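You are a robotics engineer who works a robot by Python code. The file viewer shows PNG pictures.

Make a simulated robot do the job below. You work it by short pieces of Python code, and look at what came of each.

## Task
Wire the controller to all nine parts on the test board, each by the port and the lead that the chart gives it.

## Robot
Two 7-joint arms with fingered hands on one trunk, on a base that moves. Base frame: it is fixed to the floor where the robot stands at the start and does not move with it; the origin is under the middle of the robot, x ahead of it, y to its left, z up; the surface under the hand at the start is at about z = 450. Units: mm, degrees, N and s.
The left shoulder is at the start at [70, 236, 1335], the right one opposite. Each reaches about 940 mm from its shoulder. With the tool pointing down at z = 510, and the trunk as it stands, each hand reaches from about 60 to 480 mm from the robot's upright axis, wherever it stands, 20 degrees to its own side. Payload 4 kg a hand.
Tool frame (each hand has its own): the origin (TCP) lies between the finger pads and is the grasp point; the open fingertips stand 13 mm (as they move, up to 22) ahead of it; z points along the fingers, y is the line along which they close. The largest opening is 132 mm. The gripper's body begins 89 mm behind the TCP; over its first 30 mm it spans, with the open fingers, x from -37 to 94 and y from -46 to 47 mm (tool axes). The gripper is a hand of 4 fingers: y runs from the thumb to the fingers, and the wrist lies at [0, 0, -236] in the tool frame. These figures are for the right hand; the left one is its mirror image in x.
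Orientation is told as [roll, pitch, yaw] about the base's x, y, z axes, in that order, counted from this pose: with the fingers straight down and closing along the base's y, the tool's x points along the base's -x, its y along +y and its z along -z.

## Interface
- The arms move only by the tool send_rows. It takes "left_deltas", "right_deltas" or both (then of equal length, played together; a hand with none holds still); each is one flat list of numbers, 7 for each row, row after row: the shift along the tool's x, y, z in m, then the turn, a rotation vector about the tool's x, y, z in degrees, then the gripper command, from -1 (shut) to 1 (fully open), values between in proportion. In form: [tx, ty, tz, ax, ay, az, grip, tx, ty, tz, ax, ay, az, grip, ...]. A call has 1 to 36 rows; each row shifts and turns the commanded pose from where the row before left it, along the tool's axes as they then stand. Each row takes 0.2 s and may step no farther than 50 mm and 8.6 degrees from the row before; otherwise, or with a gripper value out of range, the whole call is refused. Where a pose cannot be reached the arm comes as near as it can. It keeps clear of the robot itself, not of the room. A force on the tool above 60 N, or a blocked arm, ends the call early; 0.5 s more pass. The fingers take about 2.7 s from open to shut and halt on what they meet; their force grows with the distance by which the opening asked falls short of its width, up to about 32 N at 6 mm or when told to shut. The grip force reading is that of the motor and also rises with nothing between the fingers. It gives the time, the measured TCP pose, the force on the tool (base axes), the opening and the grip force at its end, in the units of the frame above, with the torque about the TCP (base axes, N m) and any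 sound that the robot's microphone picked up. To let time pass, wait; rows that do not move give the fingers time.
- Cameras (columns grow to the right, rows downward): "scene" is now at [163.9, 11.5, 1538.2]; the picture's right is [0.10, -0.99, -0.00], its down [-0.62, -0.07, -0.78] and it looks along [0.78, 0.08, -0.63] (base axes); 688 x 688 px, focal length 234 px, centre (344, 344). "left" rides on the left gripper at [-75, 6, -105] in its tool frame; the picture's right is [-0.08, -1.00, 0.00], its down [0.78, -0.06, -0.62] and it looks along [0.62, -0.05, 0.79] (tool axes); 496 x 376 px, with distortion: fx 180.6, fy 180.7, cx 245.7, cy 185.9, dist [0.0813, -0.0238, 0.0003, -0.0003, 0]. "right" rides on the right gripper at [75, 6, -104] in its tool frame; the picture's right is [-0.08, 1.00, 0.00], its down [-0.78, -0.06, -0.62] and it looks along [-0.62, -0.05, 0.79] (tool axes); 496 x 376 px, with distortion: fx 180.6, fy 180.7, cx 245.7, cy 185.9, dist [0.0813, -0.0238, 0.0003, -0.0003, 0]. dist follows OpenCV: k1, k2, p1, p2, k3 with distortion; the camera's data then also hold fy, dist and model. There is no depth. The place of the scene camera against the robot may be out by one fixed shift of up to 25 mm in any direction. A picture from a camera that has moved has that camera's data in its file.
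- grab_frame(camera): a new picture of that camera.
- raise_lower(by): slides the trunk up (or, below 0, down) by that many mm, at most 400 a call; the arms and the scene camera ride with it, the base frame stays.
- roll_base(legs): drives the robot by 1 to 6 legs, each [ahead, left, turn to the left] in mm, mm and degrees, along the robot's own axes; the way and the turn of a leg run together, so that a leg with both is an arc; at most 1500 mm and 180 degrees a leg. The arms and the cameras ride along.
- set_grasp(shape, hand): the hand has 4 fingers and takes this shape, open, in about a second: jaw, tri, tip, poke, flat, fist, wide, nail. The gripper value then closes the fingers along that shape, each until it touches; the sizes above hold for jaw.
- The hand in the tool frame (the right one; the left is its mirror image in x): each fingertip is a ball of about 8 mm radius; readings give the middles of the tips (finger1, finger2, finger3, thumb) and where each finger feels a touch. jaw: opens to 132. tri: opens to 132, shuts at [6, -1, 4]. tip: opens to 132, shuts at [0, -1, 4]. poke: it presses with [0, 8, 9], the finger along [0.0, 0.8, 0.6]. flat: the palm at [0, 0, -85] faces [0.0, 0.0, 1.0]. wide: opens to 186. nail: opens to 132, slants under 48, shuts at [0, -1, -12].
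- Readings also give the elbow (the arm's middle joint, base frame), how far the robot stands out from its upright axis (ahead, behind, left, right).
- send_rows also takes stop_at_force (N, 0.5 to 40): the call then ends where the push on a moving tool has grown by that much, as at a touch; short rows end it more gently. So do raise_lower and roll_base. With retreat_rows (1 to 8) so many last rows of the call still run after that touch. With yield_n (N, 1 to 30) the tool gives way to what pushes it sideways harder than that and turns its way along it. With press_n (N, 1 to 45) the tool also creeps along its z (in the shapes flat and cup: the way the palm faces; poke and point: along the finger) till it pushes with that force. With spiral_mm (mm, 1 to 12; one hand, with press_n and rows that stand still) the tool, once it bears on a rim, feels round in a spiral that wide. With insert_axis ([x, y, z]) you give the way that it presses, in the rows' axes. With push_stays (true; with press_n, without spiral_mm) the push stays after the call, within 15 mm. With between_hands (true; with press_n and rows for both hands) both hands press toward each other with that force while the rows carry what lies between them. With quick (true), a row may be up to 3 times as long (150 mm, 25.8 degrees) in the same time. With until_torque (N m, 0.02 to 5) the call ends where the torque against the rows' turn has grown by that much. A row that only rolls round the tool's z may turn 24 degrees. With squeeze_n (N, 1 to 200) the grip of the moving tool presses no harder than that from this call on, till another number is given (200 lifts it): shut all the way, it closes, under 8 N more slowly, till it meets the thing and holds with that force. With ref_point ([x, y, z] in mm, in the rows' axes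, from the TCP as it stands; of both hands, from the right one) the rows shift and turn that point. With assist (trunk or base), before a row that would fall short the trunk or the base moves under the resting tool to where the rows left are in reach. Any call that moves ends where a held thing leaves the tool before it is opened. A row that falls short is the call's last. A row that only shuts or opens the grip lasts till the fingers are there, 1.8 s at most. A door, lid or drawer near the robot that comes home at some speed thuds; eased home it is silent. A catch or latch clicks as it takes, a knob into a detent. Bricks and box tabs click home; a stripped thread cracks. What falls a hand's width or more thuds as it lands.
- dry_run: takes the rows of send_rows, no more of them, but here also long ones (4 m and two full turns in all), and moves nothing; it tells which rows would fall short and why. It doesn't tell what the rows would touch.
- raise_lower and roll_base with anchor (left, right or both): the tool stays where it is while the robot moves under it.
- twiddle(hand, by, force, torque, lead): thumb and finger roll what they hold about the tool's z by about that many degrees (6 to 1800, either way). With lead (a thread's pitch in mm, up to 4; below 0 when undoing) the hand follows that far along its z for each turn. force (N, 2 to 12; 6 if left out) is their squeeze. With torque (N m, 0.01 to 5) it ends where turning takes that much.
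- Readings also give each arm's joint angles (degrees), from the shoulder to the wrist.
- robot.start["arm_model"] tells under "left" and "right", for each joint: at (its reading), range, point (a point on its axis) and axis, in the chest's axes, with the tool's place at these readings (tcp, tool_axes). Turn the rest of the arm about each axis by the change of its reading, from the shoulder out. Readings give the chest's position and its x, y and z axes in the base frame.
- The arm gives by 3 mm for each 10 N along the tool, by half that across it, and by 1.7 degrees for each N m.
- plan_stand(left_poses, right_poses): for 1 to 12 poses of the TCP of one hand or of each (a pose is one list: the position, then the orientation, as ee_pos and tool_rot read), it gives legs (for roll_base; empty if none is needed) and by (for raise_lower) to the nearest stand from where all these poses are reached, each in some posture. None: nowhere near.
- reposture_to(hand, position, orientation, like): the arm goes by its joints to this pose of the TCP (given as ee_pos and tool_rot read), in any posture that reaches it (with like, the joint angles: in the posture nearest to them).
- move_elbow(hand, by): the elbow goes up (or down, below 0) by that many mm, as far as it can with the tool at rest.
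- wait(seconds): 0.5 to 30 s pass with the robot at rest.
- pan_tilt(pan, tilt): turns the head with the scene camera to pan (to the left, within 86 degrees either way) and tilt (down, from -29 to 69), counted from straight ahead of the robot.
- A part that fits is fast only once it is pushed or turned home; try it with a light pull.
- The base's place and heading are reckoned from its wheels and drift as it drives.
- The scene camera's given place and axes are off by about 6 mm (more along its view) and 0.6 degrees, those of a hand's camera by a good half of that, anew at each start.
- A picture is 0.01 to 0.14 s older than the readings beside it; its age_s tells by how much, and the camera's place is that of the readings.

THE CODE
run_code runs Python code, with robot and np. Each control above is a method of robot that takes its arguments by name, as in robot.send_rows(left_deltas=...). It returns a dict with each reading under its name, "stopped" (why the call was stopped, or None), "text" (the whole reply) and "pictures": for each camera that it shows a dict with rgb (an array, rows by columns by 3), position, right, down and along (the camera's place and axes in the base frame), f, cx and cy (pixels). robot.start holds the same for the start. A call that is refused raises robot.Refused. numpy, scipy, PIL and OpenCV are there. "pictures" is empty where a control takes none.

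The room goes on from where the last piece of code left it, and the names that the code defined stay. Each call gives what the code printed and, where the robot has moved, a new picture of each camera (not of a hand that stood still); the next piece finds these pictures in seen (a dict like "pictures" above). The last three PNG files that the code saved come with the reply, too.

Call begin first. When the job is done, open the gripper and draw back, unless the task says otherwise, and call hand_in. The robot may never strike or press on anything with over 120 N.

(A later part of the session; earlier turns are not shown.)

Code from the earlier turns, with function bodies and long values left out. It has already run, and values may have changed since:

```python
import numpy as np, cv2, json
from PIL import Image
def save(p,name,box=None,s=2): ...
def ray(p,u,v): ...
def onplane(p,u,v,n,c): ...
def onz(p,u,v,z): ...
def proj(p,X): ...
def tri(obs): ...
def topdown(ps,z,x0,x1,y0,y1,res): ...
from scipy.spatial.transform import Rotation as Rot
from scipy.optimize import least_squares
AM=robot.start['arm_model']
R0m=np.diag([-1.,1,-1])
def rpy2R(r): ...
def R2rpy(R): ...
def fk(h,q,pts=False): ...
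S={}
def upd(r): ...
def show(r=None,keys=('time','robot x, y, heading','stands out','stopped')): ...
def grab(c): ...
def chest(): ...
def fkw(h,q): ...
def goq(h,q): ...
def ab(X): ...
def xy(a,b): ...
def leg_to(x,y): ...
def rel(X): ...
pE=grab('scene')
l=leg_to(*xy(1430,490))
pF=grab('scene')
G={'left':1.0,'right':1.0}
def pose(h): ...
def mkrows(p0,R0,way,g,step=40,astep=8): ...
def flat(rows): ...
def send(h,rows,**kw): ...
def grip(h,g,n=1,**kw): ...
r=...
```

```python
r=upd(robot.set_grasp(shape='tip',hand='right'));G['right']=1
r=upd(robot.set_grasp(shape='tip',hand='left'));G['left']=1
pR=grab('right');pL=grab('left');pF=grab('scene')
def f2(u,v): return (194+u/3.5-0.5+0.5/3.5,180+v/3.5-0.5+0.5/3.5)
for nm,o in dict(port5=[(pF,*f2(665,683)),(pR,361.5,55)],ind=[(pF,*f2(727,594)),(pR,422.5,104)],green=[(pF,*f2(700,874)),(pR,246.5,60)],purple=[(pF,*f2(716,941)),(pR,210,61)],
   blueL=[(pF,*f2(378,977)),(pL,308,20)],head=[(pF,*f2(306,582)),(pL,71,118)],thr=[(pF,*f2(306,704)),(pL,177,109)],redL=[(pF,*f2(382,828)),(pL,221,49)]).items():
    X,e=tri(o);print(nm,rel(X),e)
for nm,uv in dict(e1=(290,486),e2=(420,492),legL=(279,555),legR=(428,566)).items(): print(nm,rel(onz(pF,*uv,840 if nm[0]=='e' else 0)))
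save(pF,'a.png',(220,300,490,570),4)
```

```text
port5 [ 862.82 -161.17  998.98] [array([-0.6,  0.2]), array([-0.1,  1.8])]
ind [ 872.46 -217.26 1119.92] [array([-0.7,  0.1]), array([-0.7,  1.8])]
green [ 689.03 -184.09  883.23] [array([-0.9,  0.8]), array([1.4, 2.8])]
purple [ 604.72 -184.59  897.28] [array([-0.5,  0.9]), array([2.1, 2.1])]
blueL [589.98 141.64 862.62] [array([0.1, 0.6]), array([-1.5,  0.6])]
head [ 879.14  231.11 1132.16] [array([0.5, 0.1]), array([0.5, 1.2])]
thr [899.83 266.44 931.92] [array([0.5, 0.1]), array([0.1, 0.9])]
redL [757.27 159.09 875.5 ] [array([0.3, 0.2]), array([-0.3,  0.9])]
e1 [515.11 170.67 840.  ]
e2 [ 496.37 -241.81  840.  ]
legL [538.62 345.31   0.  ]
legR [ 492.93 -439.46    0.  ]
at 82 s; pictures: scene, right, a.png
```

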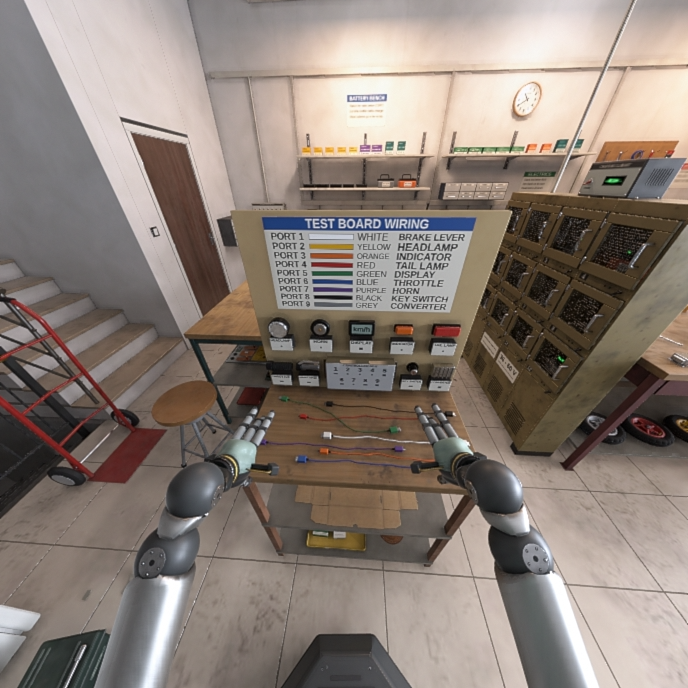

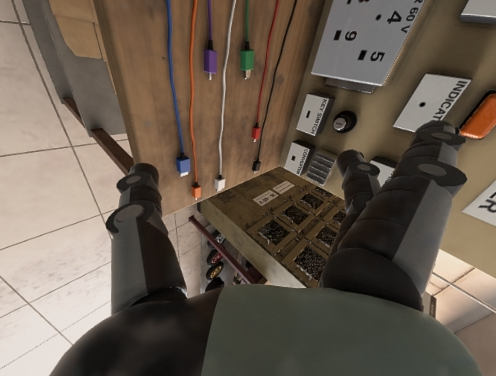

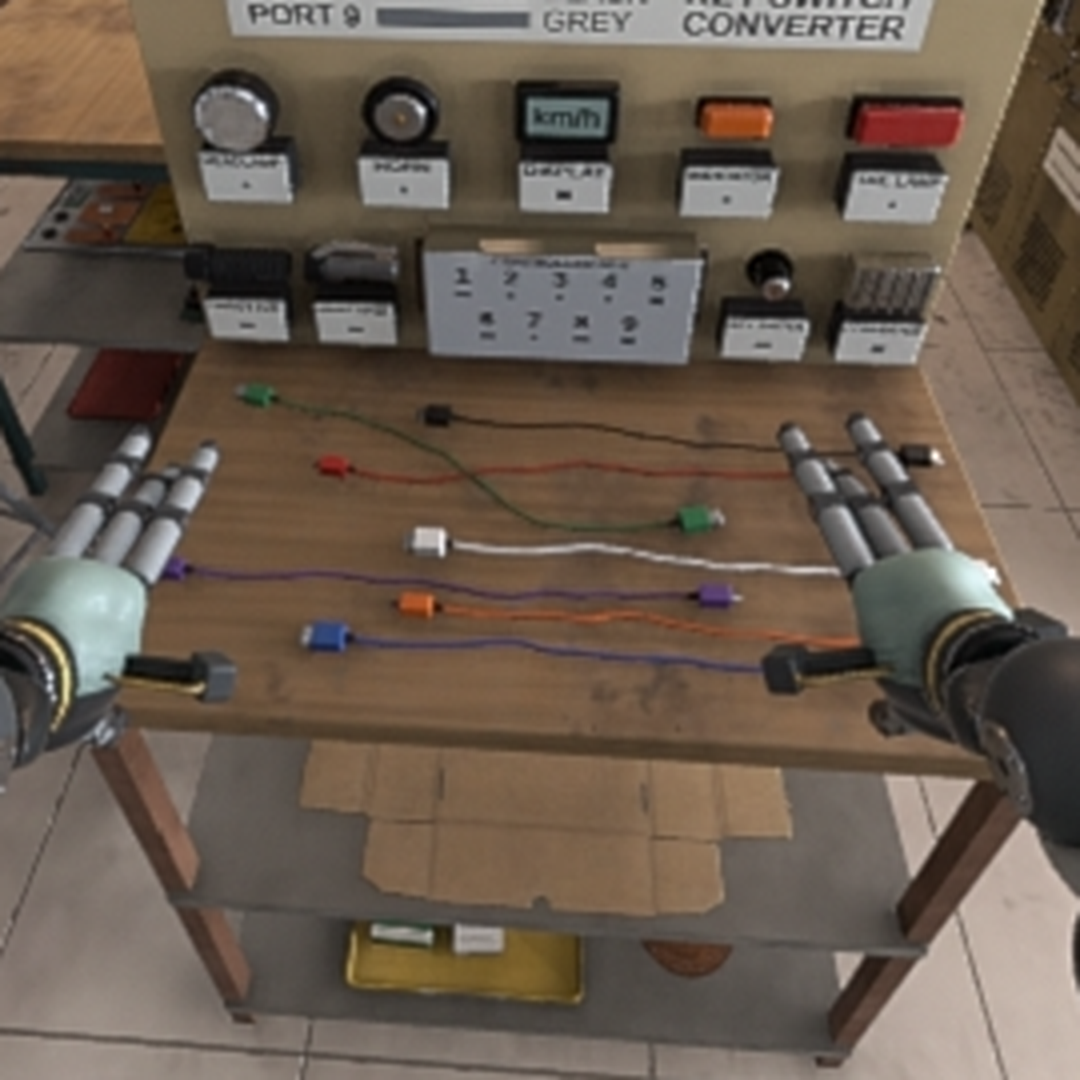

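```python
r=upd(robot.roll_base(legs=[[150,-28,0],[0,0,-3.2]]));show()
def Rz(d): return Rot.from_euler('z',d,degrees=True).as_matrix()
def Ry(d): return Rot.from_euler('y',d,degrees=True).as_matrix()
def Rx(d): return Rot.from_euler('x',d,degrees=True).as_matrix()
WF={}
def setW():
    x,y,H=S['robot x, y, heading'];WF['o']=np.array([x,y,0.]);WF['R']=Rz(H)
setW()
def toB(p): return WF['o']+WF['R']@np.array(p,float)
def toW(p): return WF['R'].T@(np.array(p,float)-WF['o'])
def poseW(h):
    p,R=pose(h);return toW(p),WF['R'].T@R
def oriA(h,yaw=0,tilt=30,roll=0):
    # camera behind, fingers tilted toward the direction 'yaw' (0 = toward the board)
    return Rz(yaw)@Rx(roll)@Ry(-tilt)@(R0m if h=='right' else Rz(180)@R0m)
def oriB(h,yaw=0,tilt=30,roll=0):
    return Rz(yaw)@Rx(roll)@Ry(-tilt)@(R0m if h=='left' else Rz(180)@R0m)
def plan(h,way,g=None,step=40,astep=8):
    p0,R0=pose(h)
    return mkrows(p0,R0,[(toB(p),WF['R']@R) for p,R in way],G[h] if g is None else g,step,astep)
def dry(h,way):
    r=robot.dry_run(**{h+'_deltas':flat(plan(h,way,step=400,astep=45))});return r['text']
def move(h,way,g=None,step=40,astep=8,quiet=False,**kw):
    if isinstance(way,tuple): way=[way]
    rows=plan(h,way,g,step,astep)
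    for i in range(0,len(rows),36):
        r=send(h,rows[i:i+36],**kw)
        if r['stopped']: break
    p,R=poseW(h);ea=np.degrees(Rot.from_matrix(R.T@way[-1][1]).magnitude())
    if not quiet or r['stopped'] or ea>2 or np.linalg.norm(p-way[-1][0])>4:
        print(h,'at',p.round(1),'err',(p-way[-1][0]).round(1),round(ea,1),'F',(WF['R'].T@r[h+'_ft_force']).round(1),'w',r[h+'_grip_width'],'q',np.round(r[h+'_joint angles']),'STOP' if r['stopped'] else '',r['stopped'] or '')
    return r
print(poseW('right'),oriA('right'))
print(dry('right',[([480,-150,1120],oriA('right'))]))
print(dry('left',[([480,150,1120],oriA('left'))]))
```

```text
{'time': 83.9, 'robot x, y, heading': [1247.8, 562.5, -135.2], 'stands out': [577.0, 288.0, 299.0, 304.0], 'stopped': None}
(array([ 501.14, -226.65, 1074.8 ]), array([[-0.13,  0.7 ,  0.71],
       [ 0.98,  0.17,  0.01],
       [-0.12,  0.7 , -0.71]])) [[-0.87  0.    0.5 ]
 [ 0.    1.    0.  ]
 [-0.5   0.   -0.87]]
every row is in reach
right fingertips at the last pose, as now bent (base frame): [[892.0, 276.0, 1119.0], [852.0, 277.0, 1115.0], [862.0, 249.0, 1140.0], [746.0, 383.0, 1116.0]]
every row is in reach
left fingertips at the last pose, as now bent (base frame): [[959.0, 208.0, 1119.0], [959.0, 169.0, 1115.0], [931.0, 180.0, 1142.0], [1065.0, 62.0, 1117.0]]
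at 84 s; pictures: scene, right, left
```

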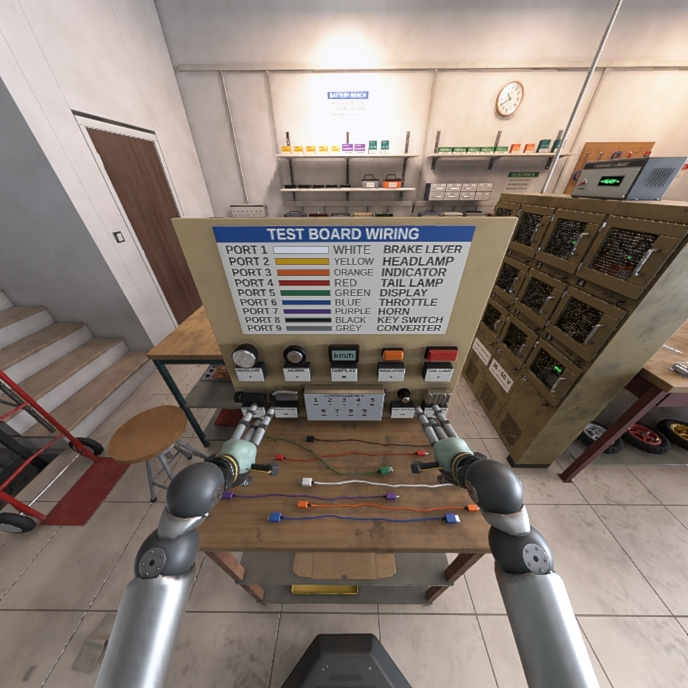

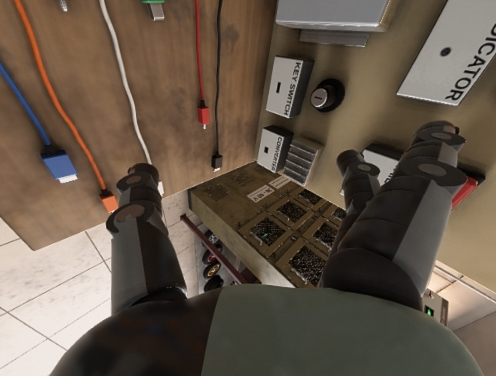

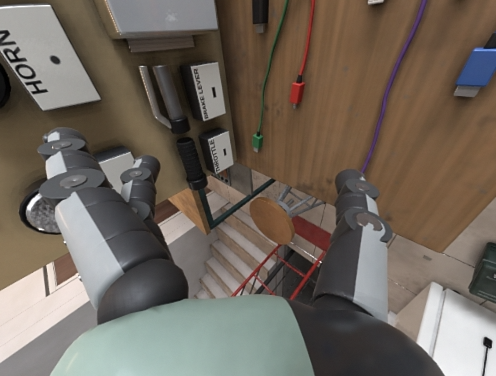

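```python
move('right',([500,-170,1080],oriA('right')))
move('left',([500,170,1080],oriA('left')))
def up(p,name,box=None,s=2,flip=True):
    im=Image.fromarray(p['rgb'])
    if box: im=im.crop(box)
    im=im.resize((int(im.width*s),int(im.height*s)),Image.LANCZOS)
    if flip: im=im.rotate(180)
    im.save(name)
up(grab('right'),'a.png');up(grab('left'),'b.png')
```

```text
right at [ 502.2 -170.4 1080.6] err [ 2.2 -0.4  0.6] 0.2 F [-0.1  0.4 -0.3] w 131.3 q [  -1.  -10.    2.  130.  -39. -101.  -58.]  
left at [ 498.5  167.5 1080.1] err [-1.5 -2.5  0.1] 0.3 F [ 0.2 -0.5 -0.5] w 131.9 q [  -1.   -8.    0.  130.  -39. -101.  -56.]
at 89 s; pictures: scene, right, left, a.png, b.png
```

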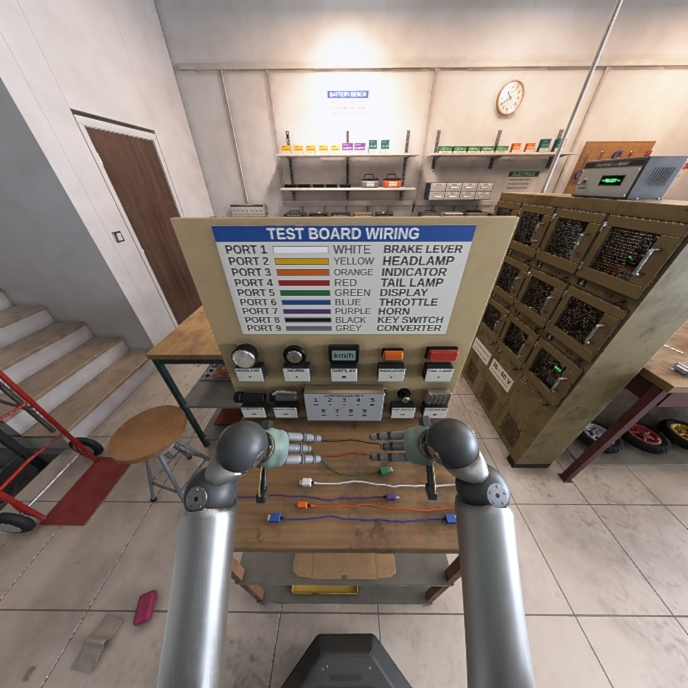

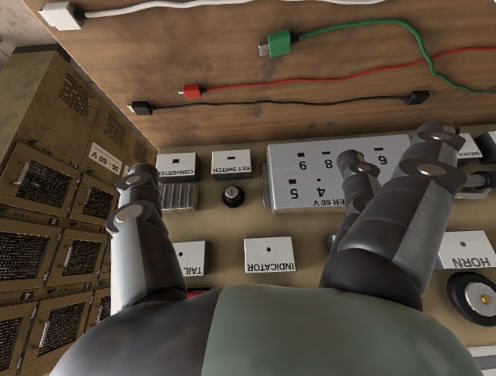

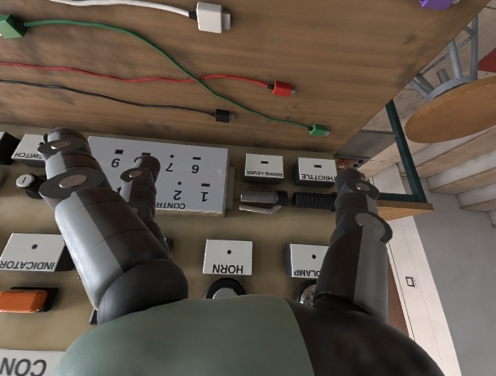

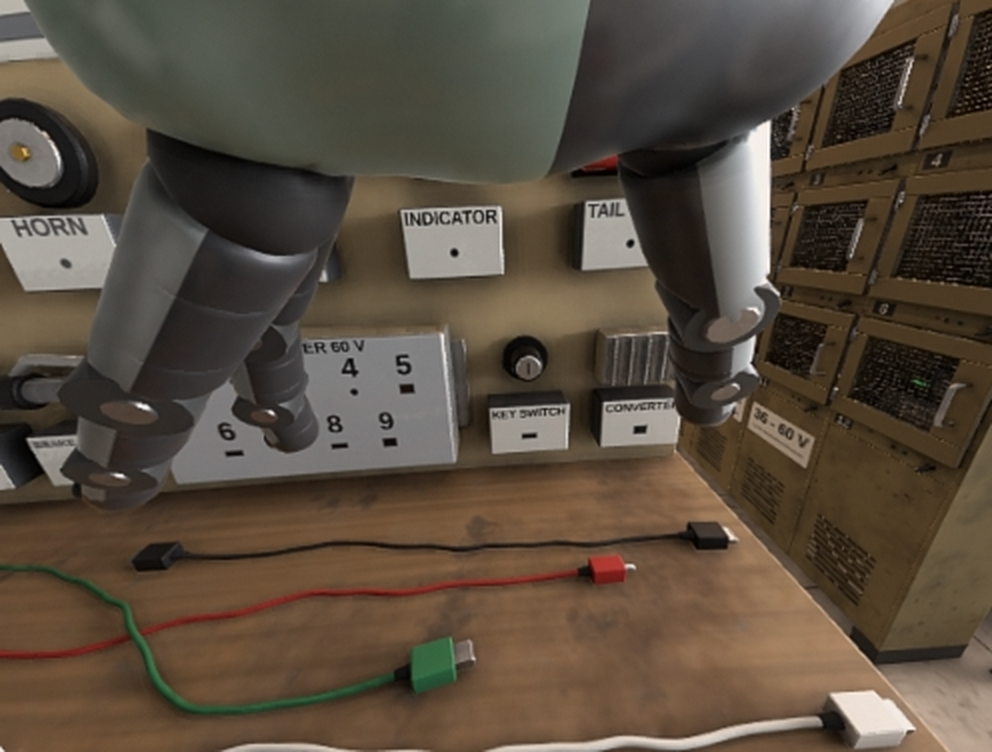

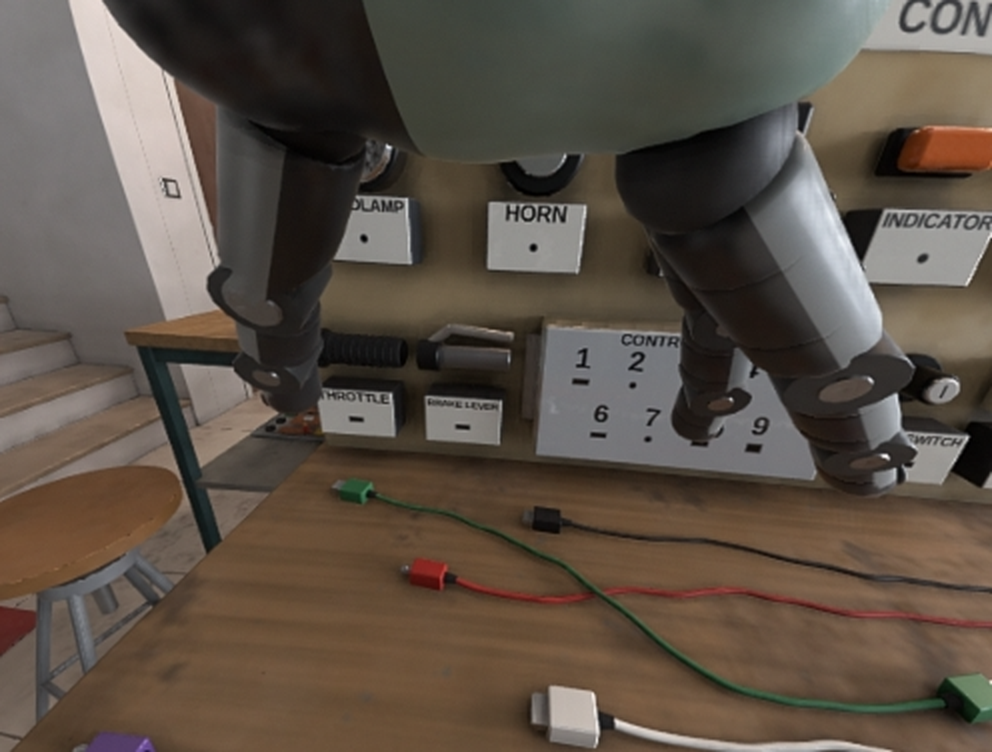

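```python
def W(p):
    q=dict(p);q['position']=toW(p['position'])
    for k in('right','down','along'): q[k]=WF['R'].T@np.array(p[k])
    return q
def shot(h):
    r=robot.grab_frame(camera=h);p=r['pictures'][h]
    q=W(p)
    if h!='scene':
        if h+'_ee_pos' in r: upd(r)
        q['tp'],q['tR']=poseW(h)
    q['h']=h;q['raw']={k:q[k] for k in('position','right','down','along')}
    return q
r=robot.grab_frame(camera='right');print(r.keys(),r['text'])
a=shot('right');b=shot('left')
def fl(U,V,s=2,box=(0,0,496,376)): return (box[2]-(U+.5)/s-.5,box[3]-(V+.5)/s-.5)
oR=dict(ind=(454,252),tail=(630,243),horn=(66,263),key=(530,436),conv=(640,429),p4=(354,392),p5=(407,388),p6=(234,453),p8=(339,446),p9=(390,442))
oL=dict(head=(364,239),horn=(533,247),ind=(922,258),p1=(581,382),p2=(633,385),p6=(598,435),p7=(648,439),p9=(753,448),thr=(357,420),brake=(463,427))
for k in oR:
    if k in oL: print(k,tri([(a,*fl(*oR[k])),(b,*fl(*oL[k]))]))
for p in(a,b):
    print(p['tR'].T@(p['position']-p['tp']),[p['tR'].T@p[k] for k in('right','down','along')])
for i in range(3):
    r=upd(robot.wait(seconds=0.5));print(r['right_ee_pos'],r['right_tool_rot'],r['robot x, y, heading'],r['chest position'])
```

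```text
dict_keys(['stopped', 'text', 'taken', 'pictures']) taken
ind (array([ 715.74, -146.42, 1119.52]), [array([0.1, 0.8]), array([ 0.4, -0.9])])
horn (array([ 720.03,  154.49, 1119.73]), [array([0.7, 1.6]), array([ 0.1, -1.5])])
p6 (array([707.51,  76.31, 945.24]), [array([-0.,  1.]), array([-0. , -0.9])])
p9 (array([705.51, -68.63, 945.  ]), [array([0. , 0.8]), array([-0.1, -0.8])])
[  74.28    6.68 -103.05] [array([-0.08,  1.  , -0.  ]), array([-0.78, -0.06, -0.62]), array([-0.62, -0.05,  0.79])]
[ -74.31    5.43 -104.69] [array([-0.08, -1.  , -0.  ]), array([ 0.78, -0.06, -0.62]), array([ 0.62, -0.05,  0.79])]
[772.0, 330.1, 1081.3] [-0.1, -29.9, -135.0] [1247.9, 562.6, -135.2] [1247.7, 560.5, 1433.9]
[772.0, 330.0, 1081.3] [-0.1, -29.9, -135.0] [1247.9, 562.6, -135.2] [1247.8, 560.5, 1433.9]
[772.0, 330.0, 1081.3] [-0.1, -29.9, -135.0] [1247.9, 562.6, -135.2] [1247.8, 560.5, 1433.9]
at 91 s; pictures: scene
```

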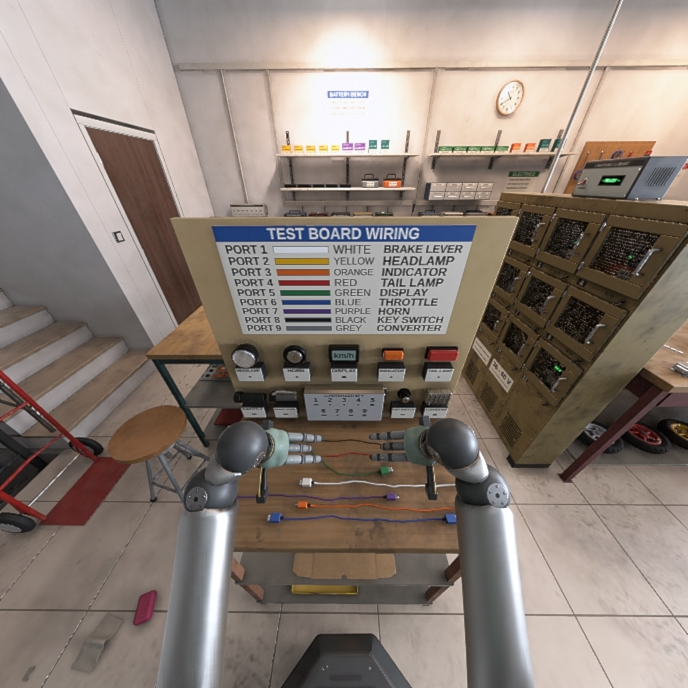

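```python
CAL=[]
def settle(t=0.5): return upd(robot.wait(seconds=t))
def sg(h): return -1 if h=='right' else 1
def park(h): return move(h,([450,sg(h)*300,1130],oriA(h,yaw=sg(h)*20)),quiet=True)
poses=[([560,-170,1040],0,30,0),([610,-120,990],0,30,0),([610,-20,990],0,30,0),([600,60,1000],15,30,0),([600,-20,1120],0,35,0),([610,-200,1120],0,30,0),([600,-300,1050],-10,30,0),
       ([600,-260,960],0,25,0),([560,-200,1020],-40,25,0),([560,-100,1020],40,25,0),([560,-100,1060],0,55,0),([560,-100,1020],0,10,0),([560,-100,1040],0,30,25),([560,-100,1040],0,30,-25),([520,-200,1060],-75,30,0)]
for h in('right','left'):
    park('left' if h=='right' else 'right')
    m=1 if h=='right' else -1
    for p,yaw,tilt,roll in poses:
        r=move(h,([p[0],m*p[1],p[2]],oriA(h,m*yaw,tilt,m*roll)),quiet=True)
        settle();CAL.append(shot(h))
for i in (0,1,15,16):
    p=CAL[i];print(p['tR'].T@(p['position']-p['tp']),np.round([p['tR'].T@p[k] for k in('right','down','along')],4).tolist())
def sheet(ims,name,cols=3,s=1,flip=True):
    ims=[(i['rgb'] if isinstance(i,dict) else i) for i in ims]
    if flip: ims=[i[::-1,::-1] for i in ims]
    H=max(i.shape[0] for i in ims);Wd=max(i.shape[1] for i in ims);rows=-(-len(ims)//cols)
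    o=np.zeros((rows*H,cols*Wd,3),np.uint8)
    for k,i in enumerate(ims): o[k//cols*H:k//cols*H+i.shape[0],k%cols*Wd:k%cols*Wd+i.shape[1]]=i
    save(o,name,s=s)
sheet(CAL[:15],'a.png',cols=3);up(CAL[2],'b.png',s=2.5)
```

```text
right at [ 615.2 -199.7 1116.8] err [ 5.2  0.3 -3.2] 0.3 F [0.8 0.1 0. ] w 131.3 q [  18.   -8.    7.  113.  -32. -102.  -67.]  
right at [ 560.9  -99.4 1027.1] err [  0.9   0.6 -32.9] 39.1 F [ 0.6 -0.9  0.7] w 131.3 q [  10.   -8.  -18.  110.   66.  -91. -170.]  
right at [ 560.5 -100.5 1036.6] err [ 0.5 -0.5 -3.4] 6.8 F [ 0.4 -0.4 -0.2] w 131.3 q [  11.   -8.  -16.  110.   66.  -95. -132.]  
right at [ 545.7 -136.1 1045. ] err [ 25.7  63.9 -15. ] 51.0 F [ 0.  -0.4  0. ] w 131.3 q [  34.   20.  -59.  105.    5. -115.  -23.]  
left at [ 559.4  100.8 1028.3] err [ -0.6   0.8 -31.7] 39.0 F [-0.1 -0.6  0.2] w 131.9 q [  10.   -8.  -18.  109.   68.  -91. -172.]  
left at [ 557.    98.5 1035.5] err [-3.  -1.5 -4.5] 7.2 F [-0.   0.4 -0.1] w 131.9 q [  11.   -7.  -18.  110.   67.  -95. -132.]  
left at [ 544.4  131.7 1046.4] err [ 24.4 -68.3 -13.6] 52.4 F [ 0.  -0.6  0.2] w 131.9 q [  35.   20.  -60.  105.    6. -115.  -25.]  
[  75.4     6.09 -104.61] [[-0.0745, 0.9972, -0.0023], [-0.7859, -0.0602, -0.6155], [-0.6139, -0.0441, 0.7881]]
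[  73.77    6.8  -102.51] [[-0.0799, 0.9968, 0.0009], [-0.7849, -0.0623, -0.6165], [-0.6145, -0.0499, 0.7874]]
[ -74.83    6.46 -104.2 ] [[-0.0775, -0.997, -0.0002], [0.784, -0.0609, -0.6179], [0.616, -0.0481, 0.7863]]
[ -72.64    5.41 -105.67] [[-0.0783, -0.997, 0.0002], [0.7839, -0.0616, -0.6178], [0.6158, -0.0482, 0.7863]]
at 156 s; pictures: scene, right, left, a.png, b.png
```

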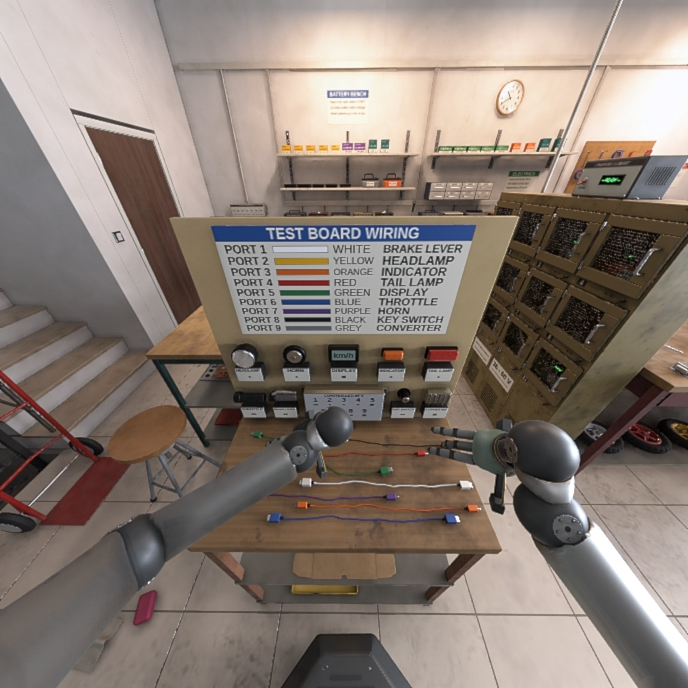

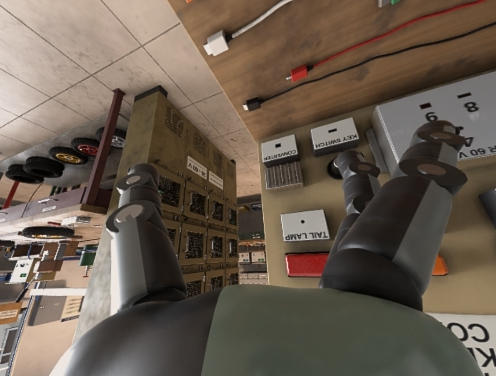

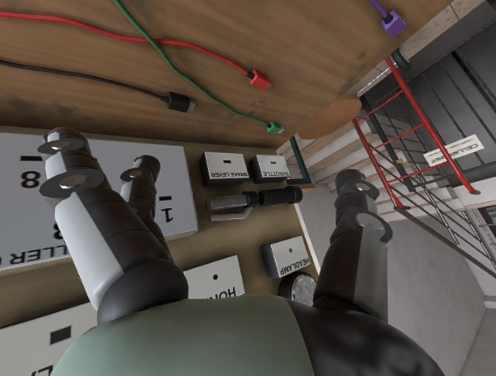

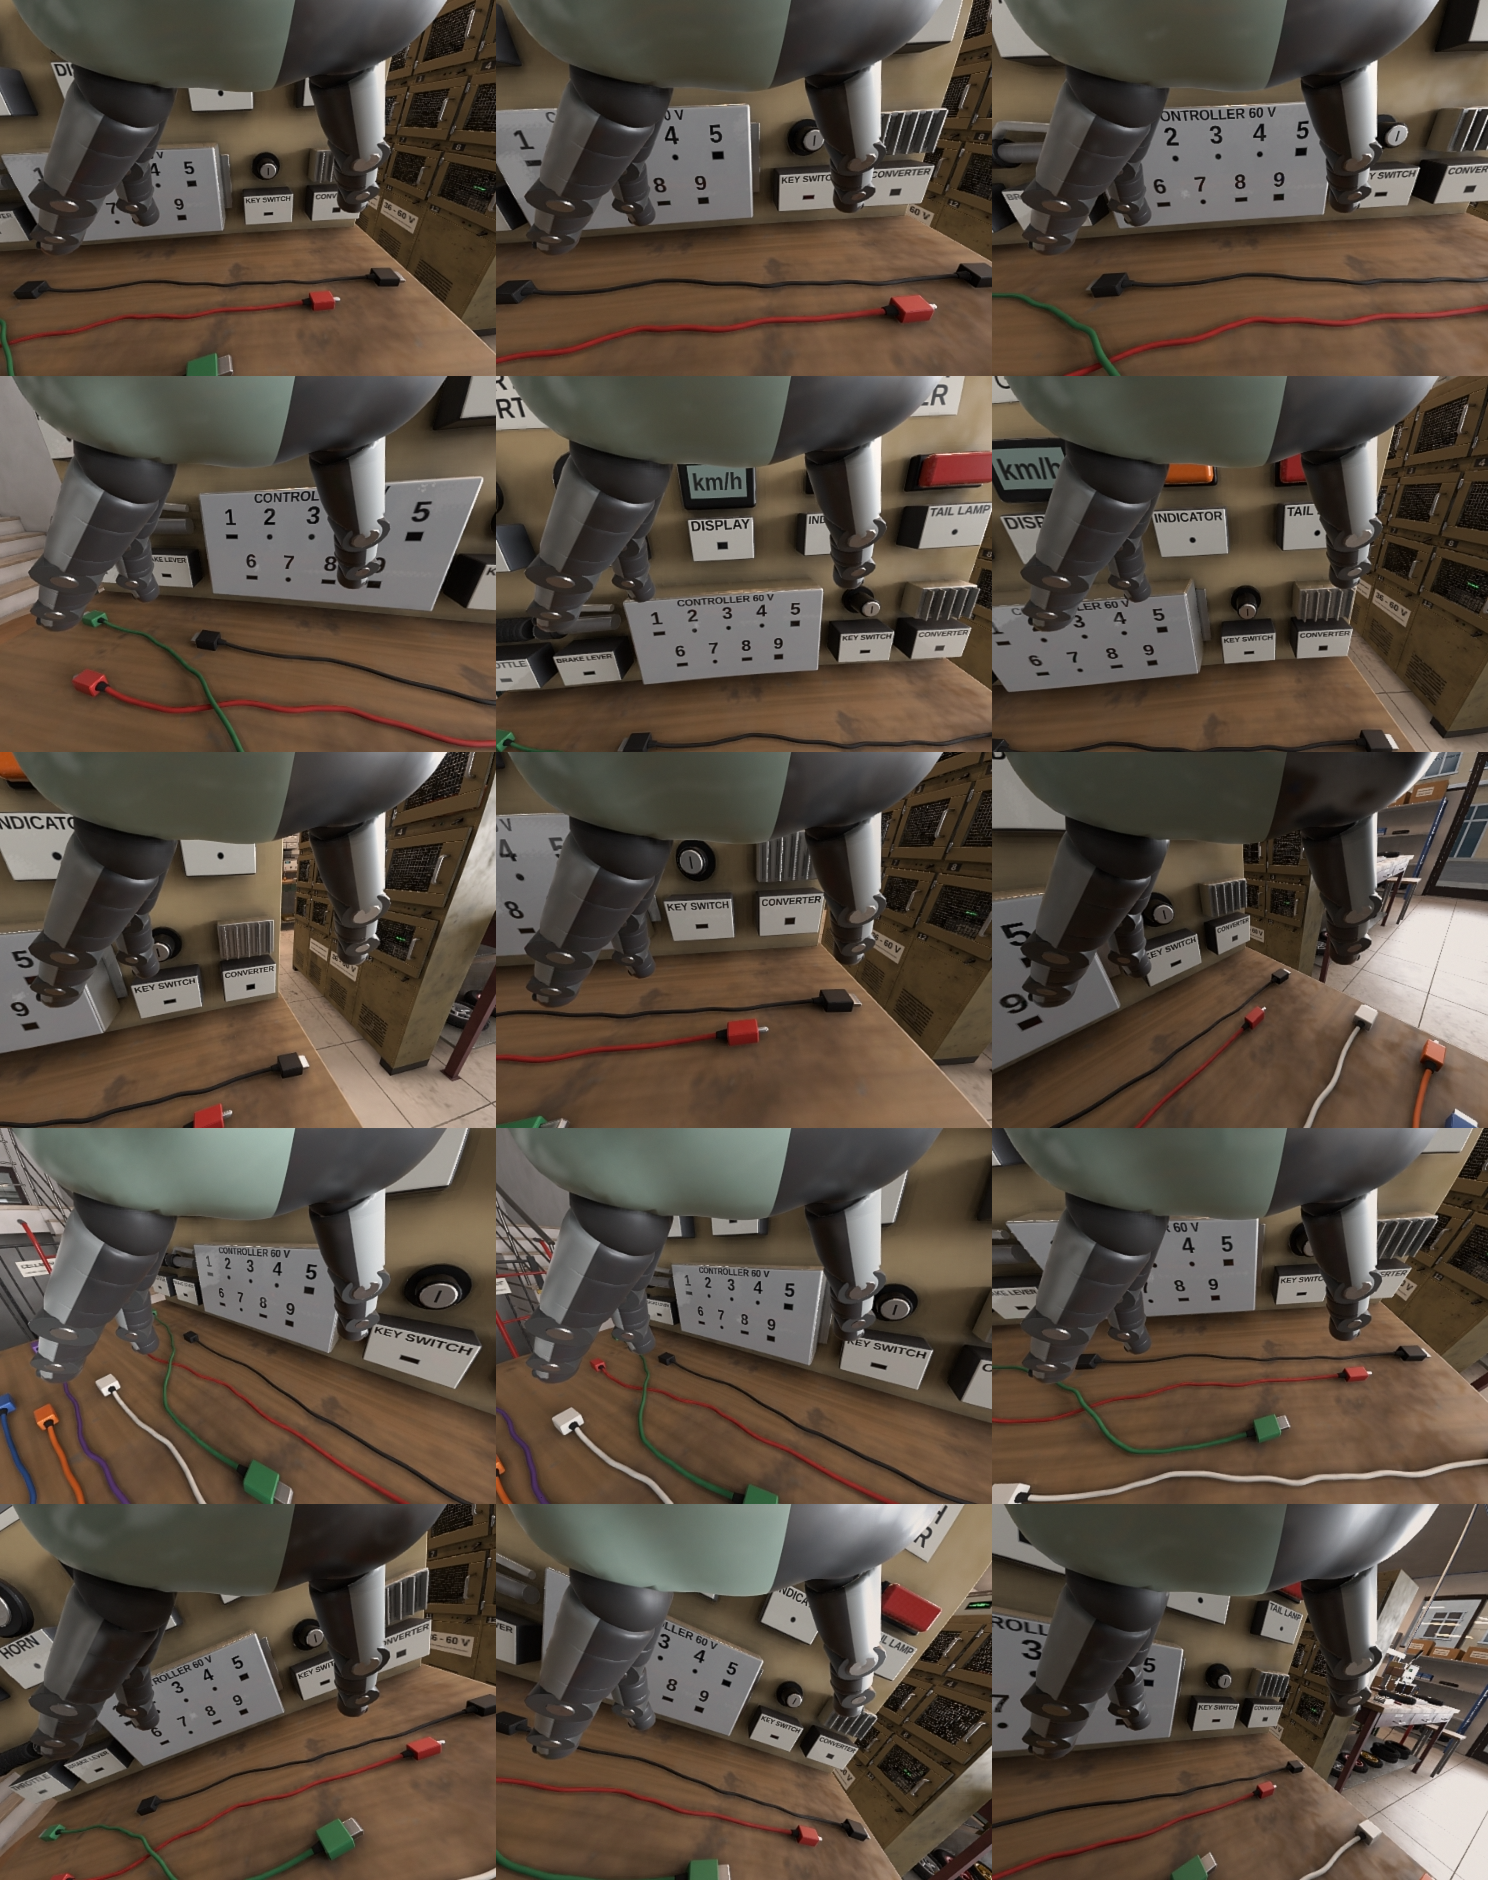

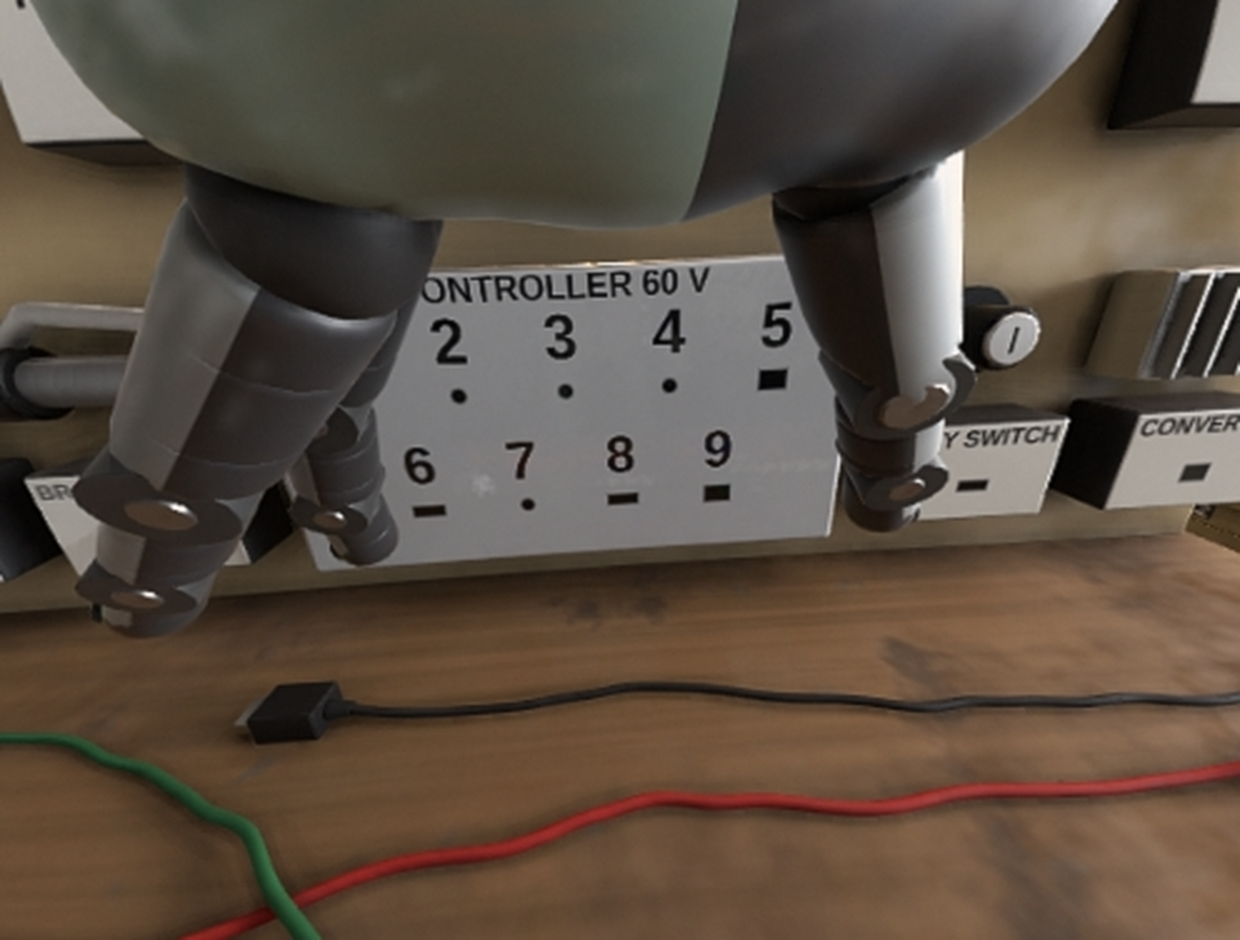

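```python
P0={'p1':[708,100,1000],'p2':[708,52,1000],'p3':[707,4,1000],'p4':[706,-44,1000],'p5':[705,-93,1000],'p6':[707.5,76.3,945],'p7':[707,28,945],'p8':[706,-20,945],'p9':[705.5,-68.6,945],
 'head':[722,304,1120],'horn':[720,154.5,1120],'disp':[718,4,1120],'ind':[715.7,-146.4,1120],'tail':[714,-296,1120]}
for k,(p,o) in dict(thr=(b,oL),brake=(b,oL),key=(a,oR),conv=(a,oR),p1=(b,oL),p2=(b,oL),p4=(a,oR),p5=(a,oR),head=(b,oL),tail=(a,oR)).items():
    c=718 if k[0]!='p' else 706.5
    P0[k]=onplane(p,*fl(*o[k]),[1,-0.014,0],c);print(k,P0[k])
P0['p3']=(P0['p2']+P0['p4'])/2
P0={k:np.array(x,float) for k,x in P0.items()}
HS={k:(3.3,3.3) for k in P0}
for k in('p1','p6','p8','thr','brake','key'):HS[k]=(7,2.8)
for k in('p5','p9','disp','conv'):HS[k]=(6.3,4.5)
from scipy import ndimage as ndi
def rect(p,c,eu,ev,hu,hv,res):
    us=np.arange(-hu,hu+1e-6,res);vs=np.arange(-hv,hv+1e-6,res)
    U,V=np.meshgrid(us,vs);X=np.array(c)+U[...,None]*np.array(eu)+V[...,None]*np.array(ev)
    uv=proj(p,X.reshape(-1,3)).reshape(U.shape+(2,)).astype('f')
    return cv2.remap(p['rgb'],uv[...,0],uv[...,1],cv2.INTER_CUBIC),uv
def findhole(p,X,hs,tol=6):
    d=X-p['position'];D=np.linalg.norm(d)
    if d@p['along']/D<0.55 or d[0]/D<0.55: return None
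    res=0.4;hu=hs[0]+tol+6;hv=hs[1]+tol+5
    im,uv=rect(p,X,[0,-1,0],[0,0,-1],hu,hv,res)
    H,Wd=p['rgb'].shape[:2]
    if uv.min()<2 or uv[...,0].max()>Wd-3 or uv[...,1].max()>H-3: return None
    g=im.astype(float).mean(2);bg=np.percentile(g,70)
    if bg<75: return None
    lab,n=ndi.label(g<(bg+g.min())/2);best=None
    for i in range(1,n+1):
        m=lab==i;ys,xs=np.nonzero(m)
        if ys.min()==0 or xs.min()==0 or ys.max()==g.shape[0]-1 or xs.max()==g.shape[1]-1: continue
        w=(np.ptp(xs)+1)*res/2;hh=(np.ptp(ys)+1)*res/2
        if abs(w-hs[0])>1.6 or abs(hh-hs[1])>1.6 or m.sum()*res*res<0.6*4*w*hh: continue
        off=np.hypot(xs.mean()*res-hu,ys.mean()*res-hv)
        if off>tol: continue
        dt=ndi.distance_transform_edt(~m)*res;ring=(dt>2.5)&(dt<4.5);l=np.median(g[ring])
        if np.std(g[ring])>0.07*l or l<75: continue
        core=np.percentile(g[m],40)
        wgt=np.clip((l-g)/(l-core),0,1)*(dt<2.5);wgt=np.clip((wgt-.15)/.7,0,1)
        if best is None or off<best[0]: best=(off,(uv*wgt[...,None]).sum((0,1))/wgt.sum(),w,hh,wgt.sum()*res*res)
    return best
OBS=[]
for i,p in enumerate(CAL):
    for k in P0:
        f=findhole(p,P0[k],HS[k])
        if f: OBS.append((i,k,f[1],f[2],f[3],f[4]))
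print(len(OBS));from collections import Counter;print(Counter(o[1] for o in OBS));print(Counter(o[0] for o in OBS))
for k in P0: print(k,np.mean([o[3:] for o in OBS if o[1]==k],0))
```

```text
thr [722.65 331.92 938.08]
brake [721.03 216.2  938.33]
key [ 715.06 -210.34  932.85]
conv [ 713.43 -326.46  934.01]
p1 [ 707.9   100.07 1003.63]
p2 [ 707.23   51.96 1003.94]
p4 [705.89 -43.76 999.23]
p5 [ 705.21  -92.47 1000.28]
head [ 722.26  304.16 1121.67]
tail [ 713.84 -297.17 1118.35]
221
Counter({'p6': 19, 'key': 18, 'p7': 17, 'p9': 17, 'p8': 17, 'p5': 16, 'p3': 16, 'p1': 16, 'brake': 16, 'p2': 15, 'p4': 14, 'thr': 8, 'conv': 7, 'horn': 7, 'tail': 5, 'ind': 5, 'disp': 4, 'head': 4})
Counter({4: 13, 19: 13, 10: 11, 20: 11, 25: 11, 9: 10, 12: 10, 27: 10, 2: 9, 5: 9, 17: 9, 18: 9, 24: 9, 28: 8, 3: 7, 13: 7, 16: 7, 1: 6, 11: 6, 26: 6, 29: 6, 0: 5, 15: 5, 21: 5, 6: 4, 14: 4, 23: 4, 22: 3, 7: 2, 8: 2})
p1 [ 7.54  2.84 86.08]
p2 [ 3.09  3.11 34.23]
p3 [ 3.09  3.04 33.55]
p4 [ 3.19  3.09 34.29]
p5 [  6.61   4.56 119.02]
p6 [ 7.56  2.81 86.02]
p7 [ 3.06  2.96 34.21]
p8 [ 7.68  2.85 87.26]
p9 [  6.59   4.55 119.77]
head [ 3.2   3.3  37.36]
horn [ 3.26  3.23 36.32]
disp [  6.65   4.7  124.83]
ind [ 3.44  3.28 37.34]
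tail [ 3.36  3.28 37.79]
thr [ 7.63  3.03 93.12]
brake [ 7.6   2.92 89.66]
key [ 7.83  2.97 92.  ]
conv [  6.77   4.71 129.78]
at 156 s; pictures: none, as the robot has not moved
```

```python
names=list(P0)
def camM(raw): return np.stack([raw['right'],raw['down'],raw['along']],1)
def orth(M):
    U,_,V=np.linalg.svd(M);return U@V
def corrected(p,c,n=None):
    q=dict(p);M=orth(camM(p['raw']));pos=p['raw']['position']+M@c[:3]
    M=M@Rot.from_rotvec(np.radians(c[3:6])).as_matrix()
    if n is not None: pos=pos+n[:3];M=Rot.from_rotvec(np.radians(n[3:])).as_matrix()@M
    q['position']=pos;q['right'],q['down'],q['along']=M.T
    return q
byshot={}
for o in OBS: byshot.setdefault(o[0],[]).append(o)
N=len(CAL)
def res(x,sp=0.6,sa=0.08,spx=0.2):
    Pp=x[:54].reshape(18,3);cc={'right':x[54:60],'left':x[60:66]};nn=x[66:].reshape(N,6);out=[]
    for i,os in byshot.items():
        q=corrected(CAL[i],cc[CAL[i]['h']],nn[i])
        out.append(((proj(q,[Pp[names.index(o[1])] for o in os])-np.array([o[2] for o in os]))/spx).ravel())
    out+= [(nn[:,:3]/sp).ravel(),(nn[:,3:]/sa).ravel()]+[np.r_[c[:3]/4,c[3:]/0.5] for c in cc.values()]
    return np.concatenate(out)
x0=np.r_[np.concatenate([P0[k] for k in names]),np.zeros(12+6*N)]
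sol=least_squares(res,x0,loss='soft_l1',f_scale=2);x=sol.x
rr=res(x)[:2*len(OBS)]*0.2;print('rms px',rr.std(),np.abs(rr).max())
cov=np.linalg.inv(sol.jac.T@sol.jac);sd=np.sqrt(np.diag(cov))
PORT={k:x[3*i:3*i+3] for i,k in enumerate(names)}
for i,k in enumerate(names):print(k,PORT[k],sd[3*i:3*i+3])
CC={'right':x[54:60],'left':x[60:66]};print(CC,sd[54:66])
nn=x[66:].reshape(N,6);print(nn.std(0))
for h in CC:
    ps=[p for p in CAL if p['h']==h]
    t=np.array([p['tR'].T@(p['raw']['position']-p['tp']) for p in ps]);print(h,t.mean(0),t.std(0))
    Rs=Rot.from_matrix([p['tR'].T@orth(camM(p['raw'])) for p in ps]);print(Rs.mean().as_matrix().round(4).tolist(),np.degrees((Rs*Rs.mean().inv()).as_rotvec()).std(0))
```

```text
rms px 0.046471038847470406 0.2184194157556476
p1 [ 704.46  100.17 1007.19] [0.57 0.49 0.76]
p2 [ 703.85   52.09 1007.15] [0.55 0.49 0.76]
p3 [ 703.25    4.   1007.1 ] [0.54 0.49 0.75]
p4 [ 702.65  -44.09 1007.08] [0.55 0.5  0.76]
p5 [ 702.12  -92.13 1007.06] [0.56 0.51 0.76]
p6 [704.23  76.17 951.  ] [0.56 0.49 0.77]
p7 [703.58  28.08 951.02] [0.56 0.5  0.77]
p8 [702.96 -20.01 950.98] [0.55 0.5  0.77]
p9 [702.38 -68.11 950.93] [0.56 0.51 0.77]
head [ 718.83  304.44 1124.71] [0.9  0.68 0.84]
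horn [ 717.13  154.08 1124.6 ] [0.66 0.54 0.79]
disp [ 715.2     3.86 1124.4 ] [0.78 0.53 0.77]
ind [ 713.24 -146.45 1124.28] [0.7  0.57 0.79]
tail [ 711.82 -296.87 1124.05] [0.84 0.7  0.83]
thr [719.79 332.62 941.  ] [0.88 0.71 0.89]
brake [718.03 216.21 941.06] [0.69 0.54 0.81]
key [ 712.73 -208.57  940.74] [0.66 0.56 0.81]
conv [ 711.12 -324.75  940.66] [0.89 0.73 0.91]
{'right': array([ 0.46,  4.49, -2.12, -0.13,  0.17,  0.15]), 'left': array([-2.28,  0.01, -3.94, -0.14,  0.28, -0.28])} [0.5  0.8  0.5  0.08 0.08 0.07 0.45 0.76 0.5  0.07 0.08 0.06]
[0.46 0.42 0.4  0.04 0.03 0.03]
right [  74.73    5.69 -104.28] [1.08 1.06 0.9 ]
[[-0.0782, -0.7852, -0.6143], [0.9969, -0.0614, -0.0484], [0.0003, -0.6162, 0.7876]] [0.1  0.07 0.08]
left [ -73.95    6.24 -104.86] [0.9  0.68 0.83]
[[-0.077, 0.7846, 0.6152], [-0.997, -0.061, -0.047], [0.0007, -0.6169, 0.787]] [0.06 0.08 0.06]
at 156 s; pictures: none, as the robot has not moved
```

```python
# board frame: p3 at (700,0), x into the board
yawb=-np.degrees(0.0124)
oB=toB(PORT['p3']*[1,1,0]);Rn=WF['R']@Rz(yawb);on=oB-Rn@[700,0,0]
Told=(WF['o'].copy(),WF['R'].copy());WF['o']=on;WF['R']=Rn
def conv(p): return toW(Told[0]+Told[1]@p)
dR=Rn.T@Told[1]
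for k in PORT: PORT[k]=conv(PORT[k]);print(k,PORT[k])
for i,p in enumerate(CAL):
    q=corrected(p,CC[p['h']],nn[i]);q['position']=conv(q['position'])
    for k in('right','down','along'): q[k]=dR@q[k]
    CAL[i]=q
MOUNT={}
for h,sx in(('right',1),('left',-1)):
    M=orth(np.array([[-0.0776*sx*sx,-0.7849*sx,-0.6147*sx],[0.997*sx,-0.0612,-0.0477],[0.0005,-0.6166,0.7873]]))
    t=np.array([74.5*sx,6.0,-104.4]);c=CC[h]
    MOUNT[h]=(t+M@c[:3],M@Rot.from_rotvec(np.radians(c[3:])).as_matrix());print(h,MOUNT[h])
_shot=shot
def shot(h):
    p=_shot(h)
    return corrected(p,CC[h]) if h in CC else p
LO=np.array(AM['right']['range'])[:,0];HI=np.array(AM['right']['range'])[:,1]
def chestW():
    c,C=chest();return toW(c),WF['R'].T@C
def ik(h,p,R,q0,ch=None,wq=0.0,wm=1.0):
    c,C=ch or chestW();pc=C.T@(np.array(p,float)-c);Rc=C.T@R
    def f(q):
        pp,RR=fk(h,q);m=np.minimum(q-LO,HI-q)
        return np.r_[pp-pc,5*np.degrees(Rot.from_matrix(Rc.T@RR).as_rotvec()),wm*0.05*np.maximum(0,35-m),wq*(q-q0)]
    s=least_squares(f,np.clip(q0,LO+1,HI-1),bounds=(LO,HI),max_nfev=60)
    return s.x,np.linalg.norm(s.fun[:6]),np.minimum(s.x-LO,HI-s.x).min()
q0=np.array([20,20,0,100,-20,-80,-50.])
for nm,p,R in [('pickA',[430,-300,885],oriA('right',-90)),('pickA',[630,-330,885],oriA('right',-90)),('pickA',[500,-120,885],oriA('right',-90)),('liftA',[500,-250,1000],oriA('right',-90)),
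   ('ins',[680,-330,941],oriA('right')),('ins',[680,0,951],oriA('right')),('ins',[680,96,1007],oriA('right')),('ins',[690,-300,1124],oriA('right')),('ins',[690,0,1124],oriA('right')),('pickB',[450,150,885],oriB('right',90))]:
    q,e,m=ik('right',p,R,q0,wq=0.002);print(nm,p,q.round(),round(e,2),round(m),'elbow',(chestW()[0]+fk('right',q,True)[2][3]).round())
```

```text
p1 [ 700.02   96.17 1007.19]
p2 [ 700.01   48.09 1007.15]
p3 [ 700.     0.  1007.1]
p4 [ 700.    -48.1  1007.08]
p5 [ 700.06  -96.14 1007.06]
p6 [700.09  72.17 951.  ]
p7 [700.04  24.08 951.02]
p8 [700.01 -24.01 950.98]
p9 [700.03 -72.12 950.93]
head [ 711.85  300.61 1124.71]
horn [ 712.02  150.24 1124.6 ]
disp [ 711.95    0.   1124.4 ]
ind [ 711.86 -150.32 1124.28]
tail [ 712.31 -300.75 1124.05]
thr [712.47 328.8  941.  ]
brake [712.15 212.37 941.06]
key [ 712.11 -212.44  940.74]
conv [ 711.95 -328.63  940.66]
right (array([  72.25,    6.29, -108.84]), array([[-0.08, -0.78, -0.62],
       [ 1.  , -0.06, -0.05],
       [-0.  , -0.62,  0.79]]))
left (array([ -76.73,    8.46, -107.51]), array([[-0.08,  0.78,  0.62],
       [-1.  , -0.07, -0.05],
       [-0.  , -0.62,  0.79]]))
pickA [430, -300, 885] [   7.   26.  -35.   99.    0. -107.   32.] 0.02 8 elbow [ 127. -382. 1119.]
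pickA [630, -330, 885] [ 38.   7. -35.  46.  39. -87. -15.] 0.01 28 elbow [ 297. -272. 1176.]
pickA [500, -120, 885] [  27.    5.  -52.   73.    8. -109.   36.] 0.02 6 elbow [ 239. -251. 1132.]
liftA [500, -250, 1000] [  19.   20.  -33.  100.   -0. -115.   26.] 34.82 0 elbow [ 195. -350. 1128.]
ins [680, -330, 941] [ 20.  14.   5.  78. -35. -65. -60.] 0.0 37 elbow [ 210. -330. 1129.]
ins [680, 0, 951] [ 50.   7. -60.  63. -44. -61.   8.] 0.01 30 elbow [ 339. -259. 1221.]
ins [680, 96, 1007] [ 55.  -7. -57.  53. -47. -66.  10.] 0.01 16 elbow [ 354. -176. 1254.]
ins [690, -300, 1124] [  31.    4.   -1.   94.   36.  -96. -124.] 0.01 19 elbow [ 270. -270. 1154.]
ins [690, 0, 1124] [ 39.  -5. -33.  83.   7. -94. -63.] 0.01 18 elbow [ 303. -197. 1185.]
pickB [450, 150, 885] [ 22.  -6. -31.  69. -64. -55.  97.] 0.02 17 elbow [ 216. -194. 1124.]
at 156 s; pictures: none, as the robot has not moved
```

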